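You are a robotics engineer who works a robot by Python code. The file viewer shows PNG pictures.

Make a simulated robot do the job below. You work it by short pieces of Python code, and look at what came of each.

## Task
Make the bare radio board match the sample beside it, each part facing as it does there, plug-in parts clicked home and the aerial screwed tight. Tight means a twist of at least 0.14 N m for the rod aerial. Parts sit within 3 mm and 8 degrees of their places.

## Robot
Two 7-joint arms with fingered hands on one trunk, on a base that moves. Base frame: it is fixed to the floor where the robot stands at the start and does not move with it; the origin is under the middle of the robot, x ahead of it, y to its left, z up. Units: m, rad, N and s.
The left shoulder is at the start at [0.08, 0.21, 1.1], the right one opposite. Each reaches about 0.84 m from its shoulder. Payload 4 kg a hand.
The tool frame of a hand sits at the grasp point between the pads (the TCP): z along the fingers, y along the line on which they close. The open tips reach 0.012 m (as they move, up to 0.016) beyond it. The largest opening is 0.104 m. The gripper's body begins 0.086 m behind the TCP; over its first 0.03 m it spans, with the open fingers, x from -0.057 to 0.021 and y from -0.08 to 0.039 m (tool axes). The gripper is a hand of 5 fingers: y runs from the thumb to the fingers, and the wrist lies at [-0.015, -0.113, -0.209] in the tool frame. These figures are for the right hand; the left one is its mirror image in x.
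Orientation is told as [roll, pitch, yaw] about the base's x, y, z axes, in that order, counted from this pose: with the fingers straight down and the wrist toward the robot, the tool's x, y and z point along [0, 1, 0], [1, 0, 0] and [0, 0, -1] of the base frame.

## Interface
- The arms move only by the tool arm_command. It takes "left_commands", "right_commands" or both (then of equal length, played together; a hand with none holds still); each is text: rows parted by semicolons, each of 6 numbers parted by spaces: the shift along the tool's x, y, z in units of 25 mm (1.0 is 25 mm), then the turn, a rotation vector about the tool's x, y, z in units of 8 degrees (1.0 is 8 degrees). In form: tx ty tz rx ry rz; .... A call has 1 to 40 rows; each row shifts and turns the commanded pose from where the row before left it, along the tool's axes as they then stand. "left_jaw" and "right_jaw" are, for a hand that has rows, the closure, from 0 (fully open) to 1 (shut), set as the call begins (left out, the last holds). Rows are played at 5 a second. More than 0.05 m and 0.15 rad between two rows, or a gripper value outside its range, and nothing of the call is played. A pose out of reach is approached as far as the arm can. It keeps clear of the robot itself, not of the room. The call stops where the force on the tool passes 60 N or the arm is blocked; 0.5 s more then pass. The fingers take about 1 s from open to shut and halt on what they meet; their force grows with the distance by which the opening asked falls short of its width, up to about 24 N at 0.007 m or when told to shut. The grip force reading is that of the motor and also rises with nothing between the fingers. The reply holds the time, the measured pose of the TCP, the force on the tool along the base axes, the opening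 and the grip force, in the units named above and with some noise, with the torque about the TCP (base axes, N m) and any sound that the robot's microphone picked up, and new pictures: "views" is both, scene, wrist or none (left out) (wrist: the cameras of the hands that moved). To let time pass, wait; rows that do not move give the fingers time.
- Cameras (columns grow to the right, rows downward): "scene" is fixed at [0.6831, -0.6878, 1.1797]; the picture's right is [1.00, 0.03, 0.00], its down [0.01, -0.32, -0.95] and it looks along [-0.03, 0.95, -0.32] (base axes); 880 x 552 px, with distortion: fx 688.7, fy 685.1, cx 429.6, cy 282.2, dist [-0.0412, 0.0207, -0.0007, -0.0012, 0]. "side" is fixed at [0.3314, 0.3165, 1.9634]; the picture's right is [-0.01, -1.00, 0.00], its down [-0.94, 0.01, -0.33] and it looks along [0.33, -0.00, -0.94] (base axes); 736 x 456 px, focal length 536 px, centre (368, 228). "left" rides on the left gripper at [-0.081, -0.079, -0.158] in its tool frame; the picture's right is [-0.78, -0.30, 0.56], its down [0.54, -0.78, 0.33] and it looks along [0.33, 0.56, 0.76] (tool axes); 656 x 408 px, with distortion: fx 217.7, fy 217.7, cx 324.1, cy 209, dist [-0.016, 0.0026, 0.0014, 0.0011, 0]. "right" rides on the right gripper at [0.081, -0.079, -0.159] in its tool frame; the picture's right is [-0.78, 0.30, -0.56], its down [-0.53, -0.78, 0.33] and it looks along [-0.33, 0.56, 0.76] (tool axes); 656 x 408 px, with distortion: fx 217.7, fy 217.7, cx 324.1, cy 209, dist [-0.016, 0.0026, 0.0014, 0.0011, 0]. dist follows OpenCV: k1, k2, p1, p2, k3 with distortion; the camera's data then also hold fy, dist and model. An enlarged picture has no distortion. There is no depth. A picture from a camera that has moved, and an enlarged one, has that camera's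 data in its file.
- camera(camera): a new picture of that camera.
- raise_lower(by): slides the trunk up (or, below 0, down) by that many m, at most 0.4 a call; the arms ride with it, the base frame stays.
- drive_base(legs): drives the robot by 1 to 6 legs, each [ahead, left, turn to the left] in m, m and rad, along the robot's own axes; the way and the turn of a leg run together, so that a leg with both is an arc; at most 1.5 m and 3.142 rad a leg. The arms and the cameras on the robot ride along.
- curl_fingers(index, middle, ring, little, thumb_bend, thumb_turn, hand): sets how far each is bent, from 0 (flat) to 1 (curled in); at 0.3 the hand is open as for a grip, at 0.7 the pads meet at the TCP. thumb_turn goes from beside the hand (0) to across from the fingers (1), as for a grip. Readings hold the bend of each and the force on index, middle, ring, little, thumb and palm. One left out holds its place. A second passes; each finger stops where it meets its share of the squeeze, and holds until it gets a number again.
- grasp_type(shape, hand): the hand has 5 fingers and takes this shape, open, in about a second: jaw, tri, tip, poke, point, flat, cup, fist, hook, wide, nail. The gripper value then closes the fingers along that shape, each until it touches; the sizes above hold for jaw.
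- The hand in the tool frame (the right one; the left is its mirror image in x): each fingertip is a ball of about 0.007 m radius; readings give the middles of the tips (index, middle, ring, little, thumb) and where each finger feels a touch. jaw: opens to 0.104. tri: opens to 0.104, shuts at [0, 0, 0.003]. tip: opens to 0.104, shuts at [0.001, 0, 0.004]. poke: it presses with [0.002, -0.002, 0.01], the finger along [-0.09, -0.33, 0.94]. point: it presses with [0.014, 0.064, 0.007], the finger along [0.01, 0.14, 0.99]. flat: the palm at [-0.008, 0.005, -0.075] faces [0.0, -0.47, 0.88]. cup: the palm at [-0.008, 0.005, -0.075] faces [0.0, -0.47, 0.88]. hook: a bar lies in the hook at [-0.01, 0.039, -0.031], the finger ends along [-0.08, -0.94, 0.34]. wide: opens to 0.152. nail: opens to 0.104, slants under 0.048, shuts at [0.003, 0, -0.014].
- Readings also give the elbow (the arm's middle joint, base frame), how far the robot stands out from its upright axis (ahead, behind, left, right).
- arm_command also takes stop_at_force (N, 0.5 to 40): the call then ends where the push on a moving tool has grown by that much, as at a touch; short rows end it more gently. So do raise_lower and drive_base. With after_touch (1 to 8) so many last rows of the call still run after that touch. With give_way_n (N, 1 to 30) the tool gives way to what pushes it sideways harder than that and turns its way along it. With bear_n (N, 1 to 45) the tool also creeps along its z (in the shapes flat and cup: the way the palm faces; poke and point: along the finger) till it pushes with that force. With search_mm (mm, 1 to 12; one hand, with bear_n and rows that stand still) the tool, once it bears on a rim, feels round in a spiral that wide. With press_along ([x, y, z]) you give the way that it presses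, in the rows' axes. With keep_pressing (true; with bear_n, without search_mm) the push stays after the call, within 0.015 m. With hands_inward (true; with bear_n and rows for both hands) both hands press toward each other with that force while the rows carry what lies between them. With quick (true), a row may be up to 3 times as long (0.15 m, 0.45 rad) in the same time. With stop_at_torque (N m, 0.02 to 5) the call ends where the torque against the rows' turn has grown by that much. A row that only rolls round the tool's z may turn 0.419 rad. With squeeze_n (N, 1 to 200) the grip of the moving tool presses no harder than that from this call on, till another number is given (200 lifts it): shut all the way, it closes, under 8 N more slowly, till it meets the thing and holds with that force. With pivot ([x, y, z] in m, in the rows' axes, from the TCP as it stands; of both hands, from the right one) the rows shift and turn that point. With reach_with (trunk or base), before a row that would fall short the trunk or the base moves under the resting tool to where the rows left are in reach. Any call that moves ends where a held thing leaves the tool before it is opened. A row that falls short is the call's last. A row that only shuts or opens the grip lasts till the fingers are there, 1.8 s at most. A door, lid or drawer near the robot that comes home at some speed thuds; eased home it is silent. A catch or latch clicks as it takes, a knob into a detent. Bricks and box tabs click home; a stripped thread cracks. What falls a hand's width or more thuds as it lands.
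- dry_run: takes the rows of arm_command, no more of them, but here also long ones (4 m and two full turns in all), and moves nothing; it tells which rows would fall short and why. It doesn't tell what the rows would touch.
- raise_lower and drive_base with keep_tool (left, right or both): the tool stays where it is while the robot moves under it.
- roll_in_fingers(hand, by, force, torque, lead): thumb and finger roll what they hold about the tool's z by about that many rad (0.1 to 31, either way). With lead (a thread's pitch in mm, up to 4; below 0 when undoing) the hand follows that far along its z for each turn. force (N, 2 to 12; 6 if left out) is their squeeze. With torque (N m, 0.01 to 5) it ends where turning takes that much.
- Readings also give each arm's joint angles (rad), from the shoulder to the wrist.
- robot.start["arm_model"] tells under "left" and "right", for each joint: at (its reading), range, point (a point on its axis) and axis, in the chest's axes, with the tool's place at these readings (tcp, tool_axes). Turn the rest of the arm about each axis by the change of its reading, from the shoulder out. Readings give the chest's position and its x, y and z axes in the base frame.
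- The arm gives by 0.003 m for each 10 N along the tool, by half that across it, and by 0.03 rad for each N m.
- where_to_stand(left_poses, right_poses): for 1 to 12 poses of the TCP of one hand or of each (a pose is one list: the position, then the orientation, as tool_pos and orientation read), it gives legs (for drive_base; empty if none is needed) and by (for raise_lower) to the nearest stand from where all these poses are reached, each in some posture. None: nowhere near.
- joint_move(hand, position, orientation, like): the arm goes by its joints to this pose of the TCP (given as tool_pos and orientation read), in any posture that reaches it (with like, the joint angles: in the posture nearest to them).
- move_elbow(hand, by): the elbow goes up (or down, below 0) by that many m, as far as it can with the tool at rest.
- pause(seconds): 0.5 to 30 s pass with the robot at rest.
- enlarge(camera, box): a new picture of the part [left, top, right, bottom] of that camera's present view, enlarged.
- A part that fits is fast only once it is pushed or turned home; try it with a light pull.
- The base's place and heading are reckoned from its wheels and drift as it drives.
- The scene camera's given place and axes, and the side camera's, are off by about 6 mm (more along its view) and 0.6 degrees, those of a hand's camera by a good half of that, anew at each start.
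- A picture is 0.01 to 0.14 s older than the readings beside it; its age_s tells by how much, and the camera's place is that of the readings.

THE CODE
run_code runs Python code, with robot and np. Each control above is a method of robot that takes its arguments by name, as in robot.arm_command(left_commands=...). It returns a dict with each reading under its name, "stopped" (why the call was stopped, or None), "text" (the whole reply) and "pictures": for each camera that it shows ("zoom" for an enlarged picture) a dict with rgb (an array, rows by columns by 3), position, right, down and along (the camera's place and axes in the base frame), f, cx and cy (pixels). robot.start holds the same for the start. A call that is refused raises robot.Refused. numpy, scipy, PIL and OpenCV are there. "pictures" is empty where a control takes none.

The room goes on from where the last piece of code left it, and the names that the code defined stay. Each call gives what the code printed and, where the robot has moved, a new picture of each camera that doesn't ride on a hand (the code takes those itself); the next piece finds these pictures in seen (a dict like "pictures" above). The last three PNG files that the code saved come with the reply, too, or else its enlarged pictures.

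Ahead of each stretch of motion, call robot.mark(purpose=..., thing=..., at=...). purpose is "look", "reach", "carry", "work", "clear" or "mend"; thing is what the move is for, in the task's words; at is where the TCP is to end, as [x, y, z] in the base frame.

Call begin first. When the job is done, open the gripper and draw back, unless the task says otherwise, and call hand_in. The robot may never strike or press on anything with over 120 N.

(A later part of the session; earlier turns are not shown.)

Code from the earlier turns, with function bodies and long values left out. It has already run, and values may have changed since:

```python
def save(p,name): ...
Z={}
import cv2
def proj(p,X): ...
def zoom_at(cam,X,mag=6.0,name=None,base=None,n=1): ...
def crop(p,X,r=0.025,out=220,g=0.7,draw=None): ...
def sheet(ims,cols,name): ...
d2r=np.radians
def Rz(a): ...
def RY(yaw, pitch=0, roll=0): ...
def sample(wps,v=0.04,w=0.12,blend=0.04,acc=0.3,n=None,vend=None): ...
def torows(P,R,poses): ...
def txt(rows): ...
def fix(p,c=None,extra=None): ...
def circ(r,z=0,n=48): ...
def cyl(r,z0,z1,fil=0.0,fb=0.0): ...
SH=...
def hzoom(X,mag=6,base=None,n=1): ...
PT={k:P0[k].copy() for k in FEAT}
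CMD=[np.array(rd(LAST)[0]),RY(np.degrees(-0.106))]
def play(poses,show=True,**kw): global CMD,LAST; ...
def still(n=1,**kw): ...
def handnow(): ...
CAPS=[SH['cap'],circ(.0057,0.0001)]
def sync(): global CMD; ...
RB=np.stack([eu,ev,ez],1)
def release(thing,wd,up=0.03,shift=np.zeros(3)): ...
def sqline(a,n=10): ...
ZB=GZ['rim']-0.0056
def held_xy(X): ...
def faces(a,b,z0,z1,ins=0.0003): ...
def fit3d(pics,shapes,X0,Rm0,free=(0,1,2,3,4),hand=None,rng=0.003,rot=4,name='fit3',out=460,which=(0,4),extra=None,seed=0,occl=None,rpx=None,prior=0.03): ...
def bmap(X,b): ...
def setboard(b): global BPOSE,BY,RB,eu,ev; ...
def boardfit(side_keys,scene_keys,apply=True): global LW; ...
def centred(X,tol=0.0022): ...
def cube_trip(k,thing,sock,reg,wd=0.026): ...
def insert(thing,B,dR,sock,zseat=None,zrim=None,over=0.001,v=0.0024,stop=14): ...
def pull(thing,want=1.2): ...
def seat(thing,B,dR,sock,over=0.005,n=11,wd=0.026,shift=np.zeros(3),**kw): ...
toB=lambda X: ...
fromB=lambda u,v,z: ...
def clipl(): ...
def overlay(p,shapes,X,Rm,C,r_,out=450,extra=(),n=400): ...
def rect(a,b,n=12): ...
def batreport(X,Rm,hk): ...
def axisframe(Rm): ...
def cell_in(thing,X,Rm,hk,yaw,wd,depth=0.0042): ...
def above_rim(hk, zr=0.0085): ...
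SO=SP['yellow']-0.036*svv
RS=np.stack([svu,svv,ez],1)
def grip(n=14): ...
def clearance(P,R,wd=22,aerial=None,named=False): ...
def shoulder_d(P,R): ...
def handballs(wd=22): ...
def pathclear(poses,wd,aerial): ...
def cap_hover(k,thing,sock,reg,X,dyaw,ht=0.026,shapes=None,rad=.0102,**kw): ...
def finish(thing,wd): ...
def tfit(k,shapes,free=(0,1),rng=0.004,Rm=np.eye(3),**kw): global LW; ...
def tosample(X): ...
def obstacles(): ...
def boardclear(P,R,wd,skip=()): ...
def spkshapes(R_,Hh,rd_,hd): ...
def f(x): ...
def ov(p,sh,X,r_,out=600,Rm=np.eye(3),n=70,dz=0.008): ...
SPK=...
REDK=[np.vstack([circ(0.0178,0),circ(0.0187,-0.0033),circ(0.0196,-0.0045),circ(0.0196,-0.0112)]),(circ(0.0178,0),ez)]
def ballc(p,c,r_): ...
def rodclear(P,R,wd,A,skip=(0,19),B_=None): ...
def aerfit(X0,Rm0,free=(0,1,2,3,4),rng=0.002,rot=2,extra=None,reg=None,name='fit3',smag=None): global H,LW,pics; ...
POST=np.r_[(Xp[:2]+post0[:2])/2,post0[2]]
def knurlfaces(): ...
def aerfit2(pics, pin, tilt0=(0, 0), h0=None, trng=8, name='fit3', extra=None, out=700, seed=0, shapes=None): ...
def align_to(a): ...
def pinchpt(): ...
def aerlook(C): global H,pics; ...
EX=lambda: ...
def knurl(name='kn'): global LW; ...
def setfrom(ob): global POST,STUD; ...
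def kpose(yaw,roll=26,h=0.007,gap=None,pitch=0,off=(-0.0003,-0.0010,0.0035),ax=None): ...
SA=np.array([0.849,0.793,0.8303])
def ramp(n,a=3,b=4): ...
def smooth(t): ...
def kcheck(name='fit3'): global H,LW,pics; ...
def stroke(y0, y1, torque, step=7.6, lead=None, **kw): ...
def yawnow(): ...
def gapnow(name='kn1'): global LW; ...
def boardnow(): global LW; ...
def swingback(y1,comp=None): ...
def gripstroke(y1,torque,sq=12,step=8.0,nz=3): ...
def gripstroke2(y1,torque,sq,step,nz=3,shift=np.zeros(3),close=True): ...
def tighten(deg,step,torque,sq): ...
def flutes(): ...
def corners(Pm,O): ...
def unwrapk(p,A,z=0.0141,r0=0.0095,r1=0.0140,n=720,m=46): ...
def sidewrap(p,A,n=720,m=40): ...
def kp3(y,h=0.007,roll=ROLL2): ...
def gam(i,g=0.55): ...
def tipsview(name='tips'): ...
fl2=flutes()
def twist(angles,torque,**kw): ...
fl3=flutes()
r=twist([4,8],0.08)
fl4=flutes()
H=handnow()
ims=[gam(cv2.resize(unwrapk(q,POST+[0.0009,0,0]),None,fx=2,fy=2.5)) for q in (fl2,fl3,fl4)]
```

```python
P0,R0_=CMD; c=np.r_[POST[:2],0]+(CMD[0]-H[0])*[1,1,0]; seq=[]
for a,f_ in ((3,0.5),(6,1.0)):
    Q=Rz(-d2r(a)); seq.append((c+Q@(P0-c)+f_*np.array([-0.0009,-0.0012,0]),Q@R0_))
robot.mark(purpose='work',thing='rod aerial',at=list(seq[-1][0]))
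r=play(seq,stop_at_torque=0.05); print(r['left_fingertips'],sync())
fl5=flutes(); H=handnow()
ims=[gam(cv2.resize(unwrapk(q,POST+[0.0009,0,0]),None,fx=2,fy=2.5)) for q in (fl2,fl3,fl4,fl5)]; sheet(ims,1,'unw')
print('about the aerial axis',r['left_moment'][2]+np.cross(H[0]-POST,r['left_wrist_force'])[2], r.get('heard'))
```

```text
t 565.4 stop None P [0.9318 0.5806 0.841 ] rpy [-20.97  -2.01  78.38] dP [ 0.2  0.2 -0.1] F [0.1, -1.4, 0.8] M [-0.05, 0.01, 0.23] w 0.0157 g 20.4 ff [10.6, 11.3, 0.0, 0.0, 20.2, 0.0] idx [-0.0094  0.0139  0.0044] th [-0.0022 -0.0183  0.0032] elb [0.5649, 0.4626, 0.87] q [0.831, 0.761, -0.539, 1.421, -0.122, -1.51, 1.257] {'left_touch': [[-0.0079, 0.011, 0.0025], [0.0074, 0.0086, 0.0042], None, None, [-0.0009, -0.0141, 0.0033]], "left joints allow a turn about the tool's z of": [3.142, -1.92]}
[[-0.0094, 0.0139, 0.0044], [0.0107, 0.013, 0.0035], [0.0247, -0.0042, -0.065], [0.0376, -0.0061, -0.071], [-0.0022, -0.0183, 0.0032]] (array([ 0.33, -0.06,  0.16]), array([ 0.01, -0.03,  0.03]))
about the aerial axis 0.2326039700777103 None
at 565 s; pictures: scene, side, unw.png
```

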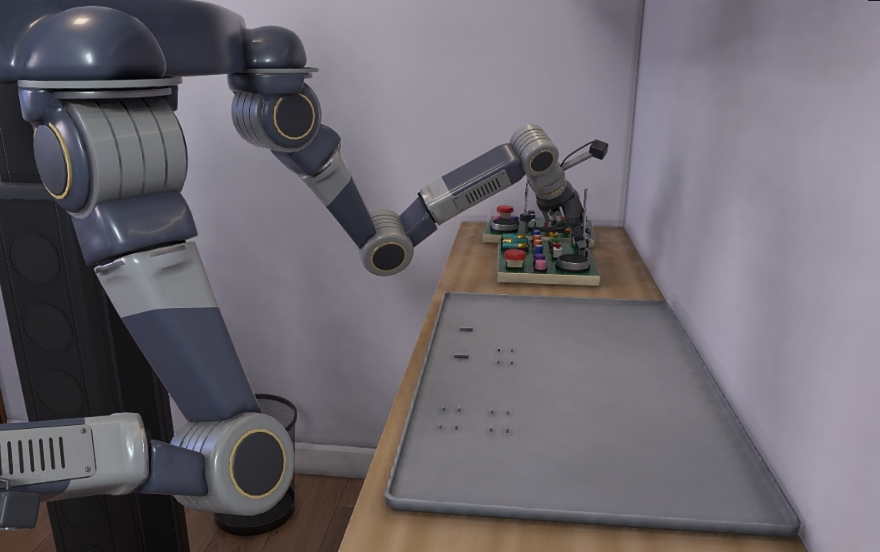

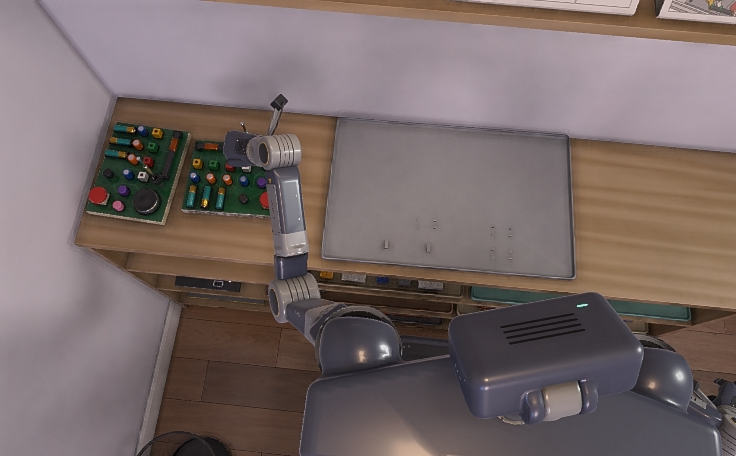

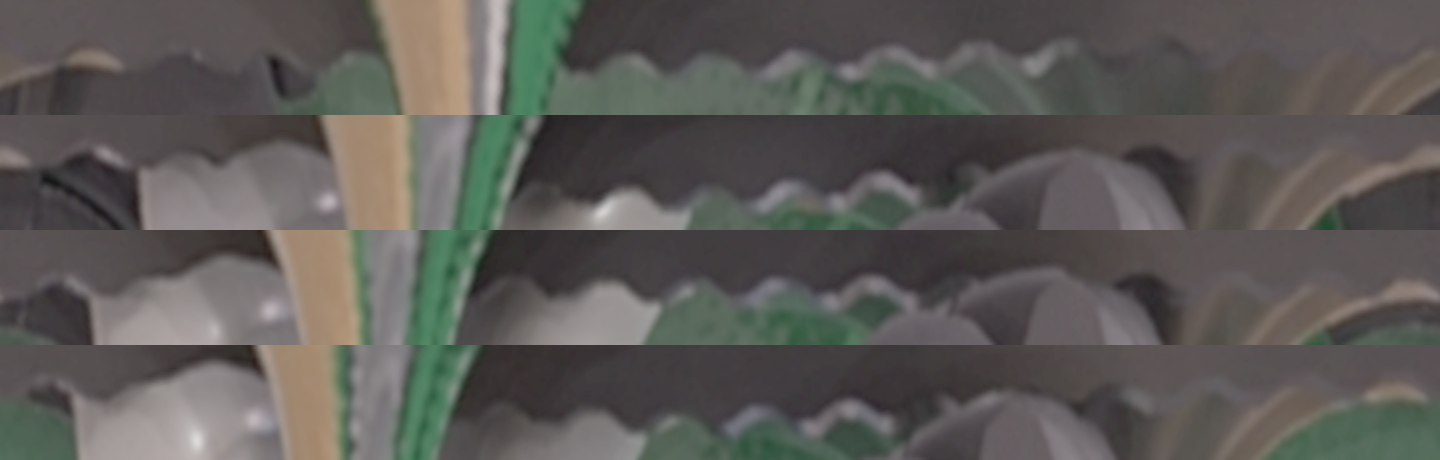

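```python
FIN=(np.array([0.78,0.38,0.95]),RY(60,0,15))
xh=Rz(d2r(yawnow()))@[0,1,0]
w=[(CMD[0]+0.010*xh+[0,0,0.026],CMD[1]),(CMD[0]+0.085*xh+[0,0,0.07],CMD[1]),FIN]
seq=sample([tuple(CMD)]+w,0.04,0.12,[0.015,0.045],0.25,None,0.2)
print(len(seq),[rodclear(p_,q_,46,POST,skip=())[0] for p_,q_ in seq[:10]],min(rodclear(p_,q_,104,POST,skip=())[0] for p_,q_ in seq),min(rodclear(p_,q_,104,SA,skip=())[0] for p_,q_ in seq),[list(boardclear(p_,q_,104,skip=('post','stud')).values())[0] for p_,q_ in seq[:6]])
d=robot.dry_run(left_commands=txt(torows(*CMD,seq)))['text']; assert d.startswith('every row'),d
r=release('rod aerial',0.046); print(r.get('heard'))
robot.mark(purpose='clear',thing='rod aerial',at=list(FIN[0]))
r=play(seq,left_jaw=0.0); print(r.get('heard'))
```

```text
12 [11.2, 21.1, 38.1, 64.5, 77.4, 85.6, 105.6, 133.3, 158.8, 179.1] 12.4 133.5 [16.0, 32.8, 49.0, 64.2, 74.4, 87.4]
t 567.0 stop None P [0.9318 0.5808 0.8413] rpy [-20.86  -2.06  78.09] dP [-0.1  0.4 -0. ] F [0.2, 0.2, -0.6] M [0.01, -0.02, 0.0] w 0.045 g 0.0 ff [0.0, 0.0, 0.0, 0.1, 0.0, 0.1] idx [-0.0089  0.0303  0.0037] th [-0.0004 -0.0309  0.0031] elb [0.5661, 0.4634, 0.8707] q [0.833, 0.763, -0.539, 1.422, -0.117, -1.508, 1.25] {'left_mean force': [-0.14, -0.03, -0.09], "left joints allow a turn about the tool's z of": [3.142, -1.92]}
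None
t 570.3 stop None P [0.7801 0.3796 0.951 ] rpy [-14.73  -0.11  59.76] dP [ 0.1 -0.4  1. ] F [-0.1, 0.0, 1.3] M [0.02, 0.01, -0.01] w 0.1022 g 0.0 ff [0.0, 0.1, 0.0, 0.0, 0.0, 0.1] idx [-0.0098  0.0591  0.0025] th [-0.0002 -0.0593  0.0024] elb [0.596, 0.2168, 0.8723] q [-0.403, 0.78, 0.529, 2.182, -0.911, -2.014, 0.367] {"left joints allow a turn about the tool's z of": [0.873, -2.618]}
None
at 570 s; pictures: scene, side
```

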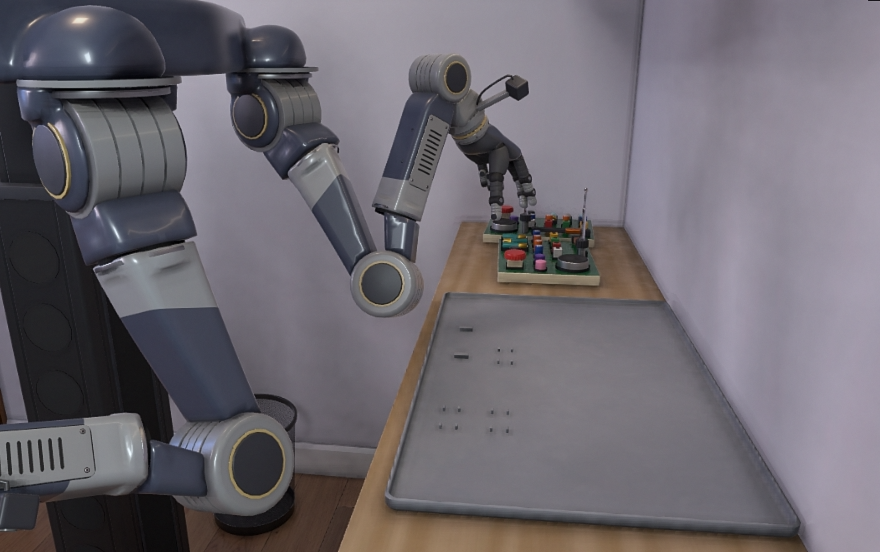

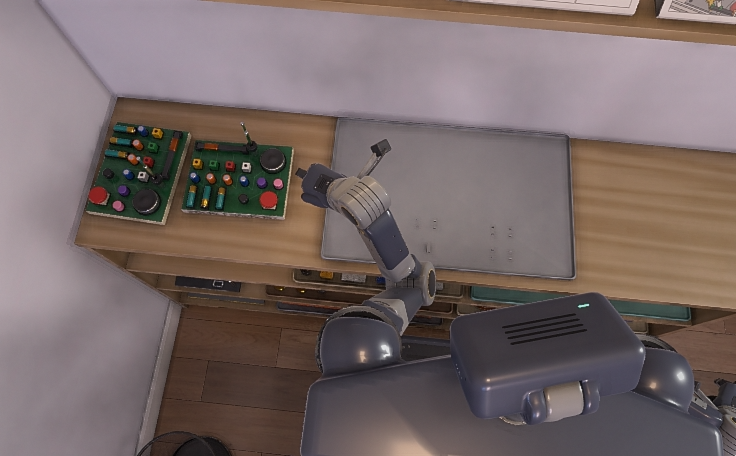

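```python
boardnow()
pB=fix(zoom_at('side',[0.875,0.625,0.81],5.2,n=5,base=fix(robot.start['pictures']['side'])))
pS=fix(zoom_at('side',[0.89,0.86,0.81],4.0,n=5,base=fix(robot.start['pictures']['side'])))
def topview(p,O,Rf,z,s=3.2):
    u=np.arange(-30,222,1/s); v=np.arange(100,-90,-1/s); U,V=np.meshgrid(u,v)
    Xs=O+(np.stack([U.ravel(),V.ravel(),np.full(U.size,z)],1)*1e-3)@Rf.T; uv=proj(p,Xs).astype(np.float32)
    return gam(cv2.remap(np.asarray(p['rgb']),uv[:,0].reshape(U.shape),uv[:,1].reshape(U.shape),cv2.INTER_CUBIC),0.7)
OB=np.r_[PT['r1'][:2],ZB]
sheet([topview(pB,OB,RB,16),topview(pS,SO,RS,16)],2,'cmp')
pC=zoom_at('scene',[0.87,0.60,0.825],5.5,n=5,base=fix(robot.start['pictures']['scene'])); save(pC,'final_scene.png')
# has the sample moved?
LW=0.3
for nm,sock,shp,h in (('purple','r5',[SH['can']],0.0185),('blue','r1',CAPS,0.0256),('pink','r6',[SH['can']],0.0185)):
    X0=tosample(PT[sock]); X0[2]=ZB+h
    a,_=fit3d([pS],shp,X0,np.eye(3),free=(0,1),rng=0.002,name=None); b,_=fit3d([Z['sample']],shp,X0,np.eye(3),free=(0,1),rng=0.002,name=None); print('sample',nm,'moved',np.round((a-b)*1000,2))
LW=1.0
pH=hzoom(np.array([0.875,0.62,0.815]),2.0,n=3); save(pH,'final_hand.png')
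```

```text
board [-3.12  6.98] 1.36 res [-0.24  0.01 -0.18 -0.06 -0.   -0.03  0.31  0.12  0.14 -0.04]
post [0.9342 0.5798 0.8302]
post moved [ 0.01 -0.    0.  ]
sample purple moved [-0.02  0.08  0.  ]
sample blue moved [-0.14 -0.03  0.  ]
sample pink moved [0.02 0.03 0.  ]
at 570 s; pictures: cmp.png, final_scene.png, final_hand.png
```

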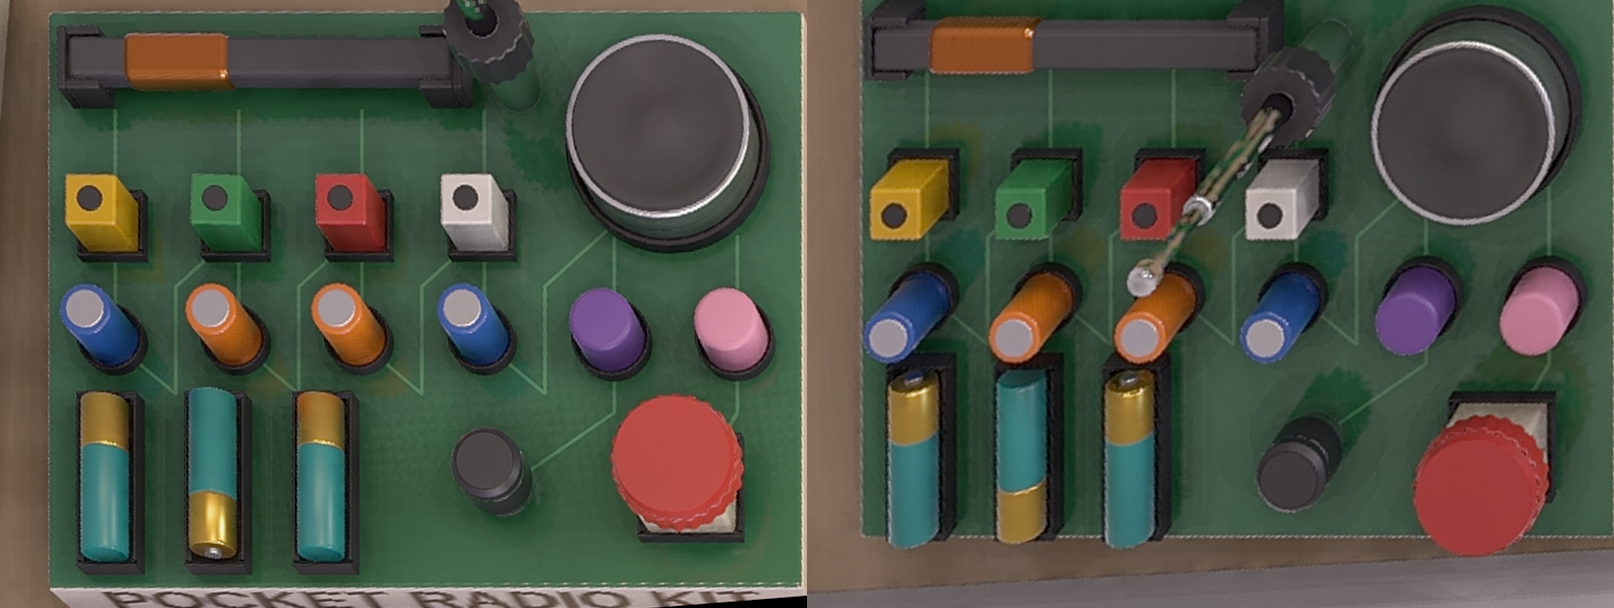

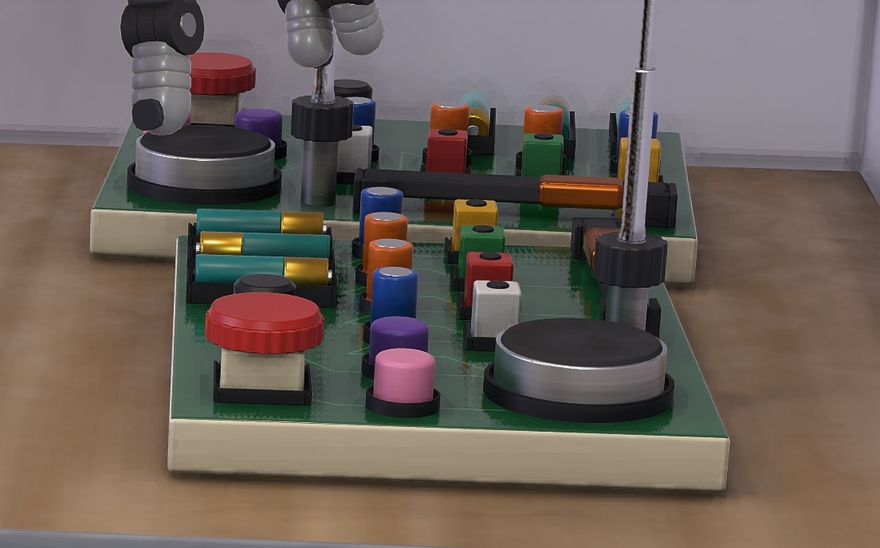

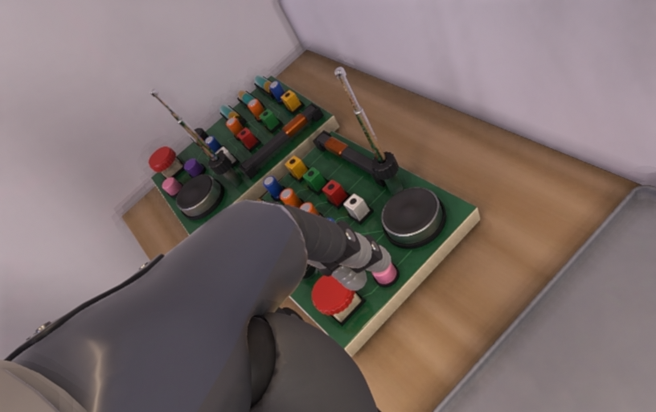

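```python
pC=fix(zoom_at('scene',[0.87,0.60,0.818],6,n=6,base=fix(robot.start['pictures']['scene']))); ims=[]
top=lambda r_:[circ(r_,0)]
capdisc=[s[0] if isinstance(s,tuple) else s for s in CAPS][1:]; cubedot=[circ(0.0038,0.0002)]
items=[(q,capdisc,0.0256,1.) for q in ('r1','r2','r3','r4')]+[(q,cubedot,0.0222,1.) for q in ('sq1','sq2','sq3','sq4')]+[('r5',[cyl(0.010,-0.006,0,0.0015)],0.0183,.3),('r6',[cyl(0.010,-0.012,0,0.0015)],0.0183,.3),('tun',REDK,0.0302,.3),('spkS',SPK[:1],0.020,1.),('pot',[cyl(0.011,-0.003,0,0.002)],0.0224,1.)]
for q,shp,h,lw_ in items:
    LW=lw_; X0=np.r_[PT[q][:2],ZB+h]
    Xf,_=fit3d([pC],shp,X0,np.eye(3),free=(0,2),rng=0.001,name=None); print(q,'height',round((Xf[2]-ZB)*1000,1),'expected',round(h*1000,1),'dx',round((Xf[0]-X0[0])*1000,1))
    ims.append(ov(pC,shp,X0,0.022 if q not in('tun','spkS') else 0.035,260,dz=0.002,n=30))
LW=1.0; sheet(ims,5,'heights'); GAP=0.0001; g=gapnow()
```

```text
r1 height 25.5 expected 25.6 dx -0.6
r2 height 25.7 expected 25.6 dx -0.6
r3 height 25.5 expected 25.6 dx -0.5
r4 height 25.5 expected 25.6 dx -0.5
sq1 height 21.3 expected 22.2 dx -0.5
sq2 height 21.4 expected 22.2 dx -0.4
sq3 height 21.3 expected 22.2 dx -0.4
sq4 height 21.4 expected 22.2 dx -0.3
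r5 height 18.2 expected 18.3 dx -0.3
r6 height 18.3 expected 18.3 dx -0.3
tun height 30.1 expected 30.2 dx -0.4
spkS height 20.0 expected 20.0 dx -0.3
pot height 22.5 expected 22.4 dx -0.3
gap 0.18 dx -0.36
at 570 s; pictures: heights.png, kn1.png
```

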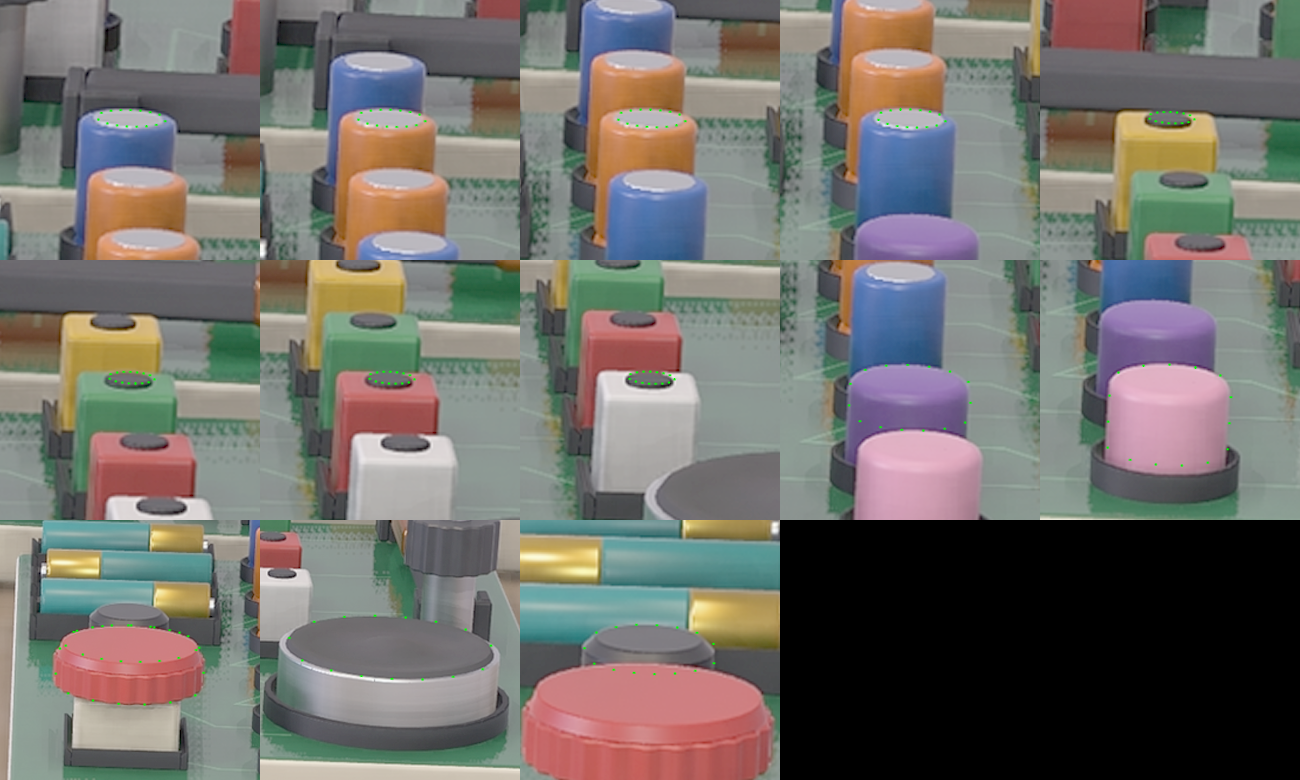

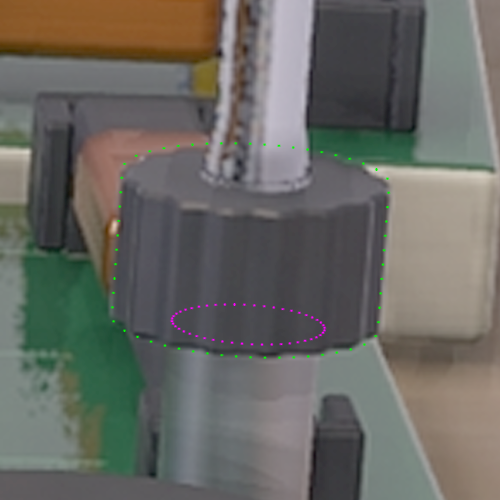

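Request:
hand_in()

```text
Handed in.
```

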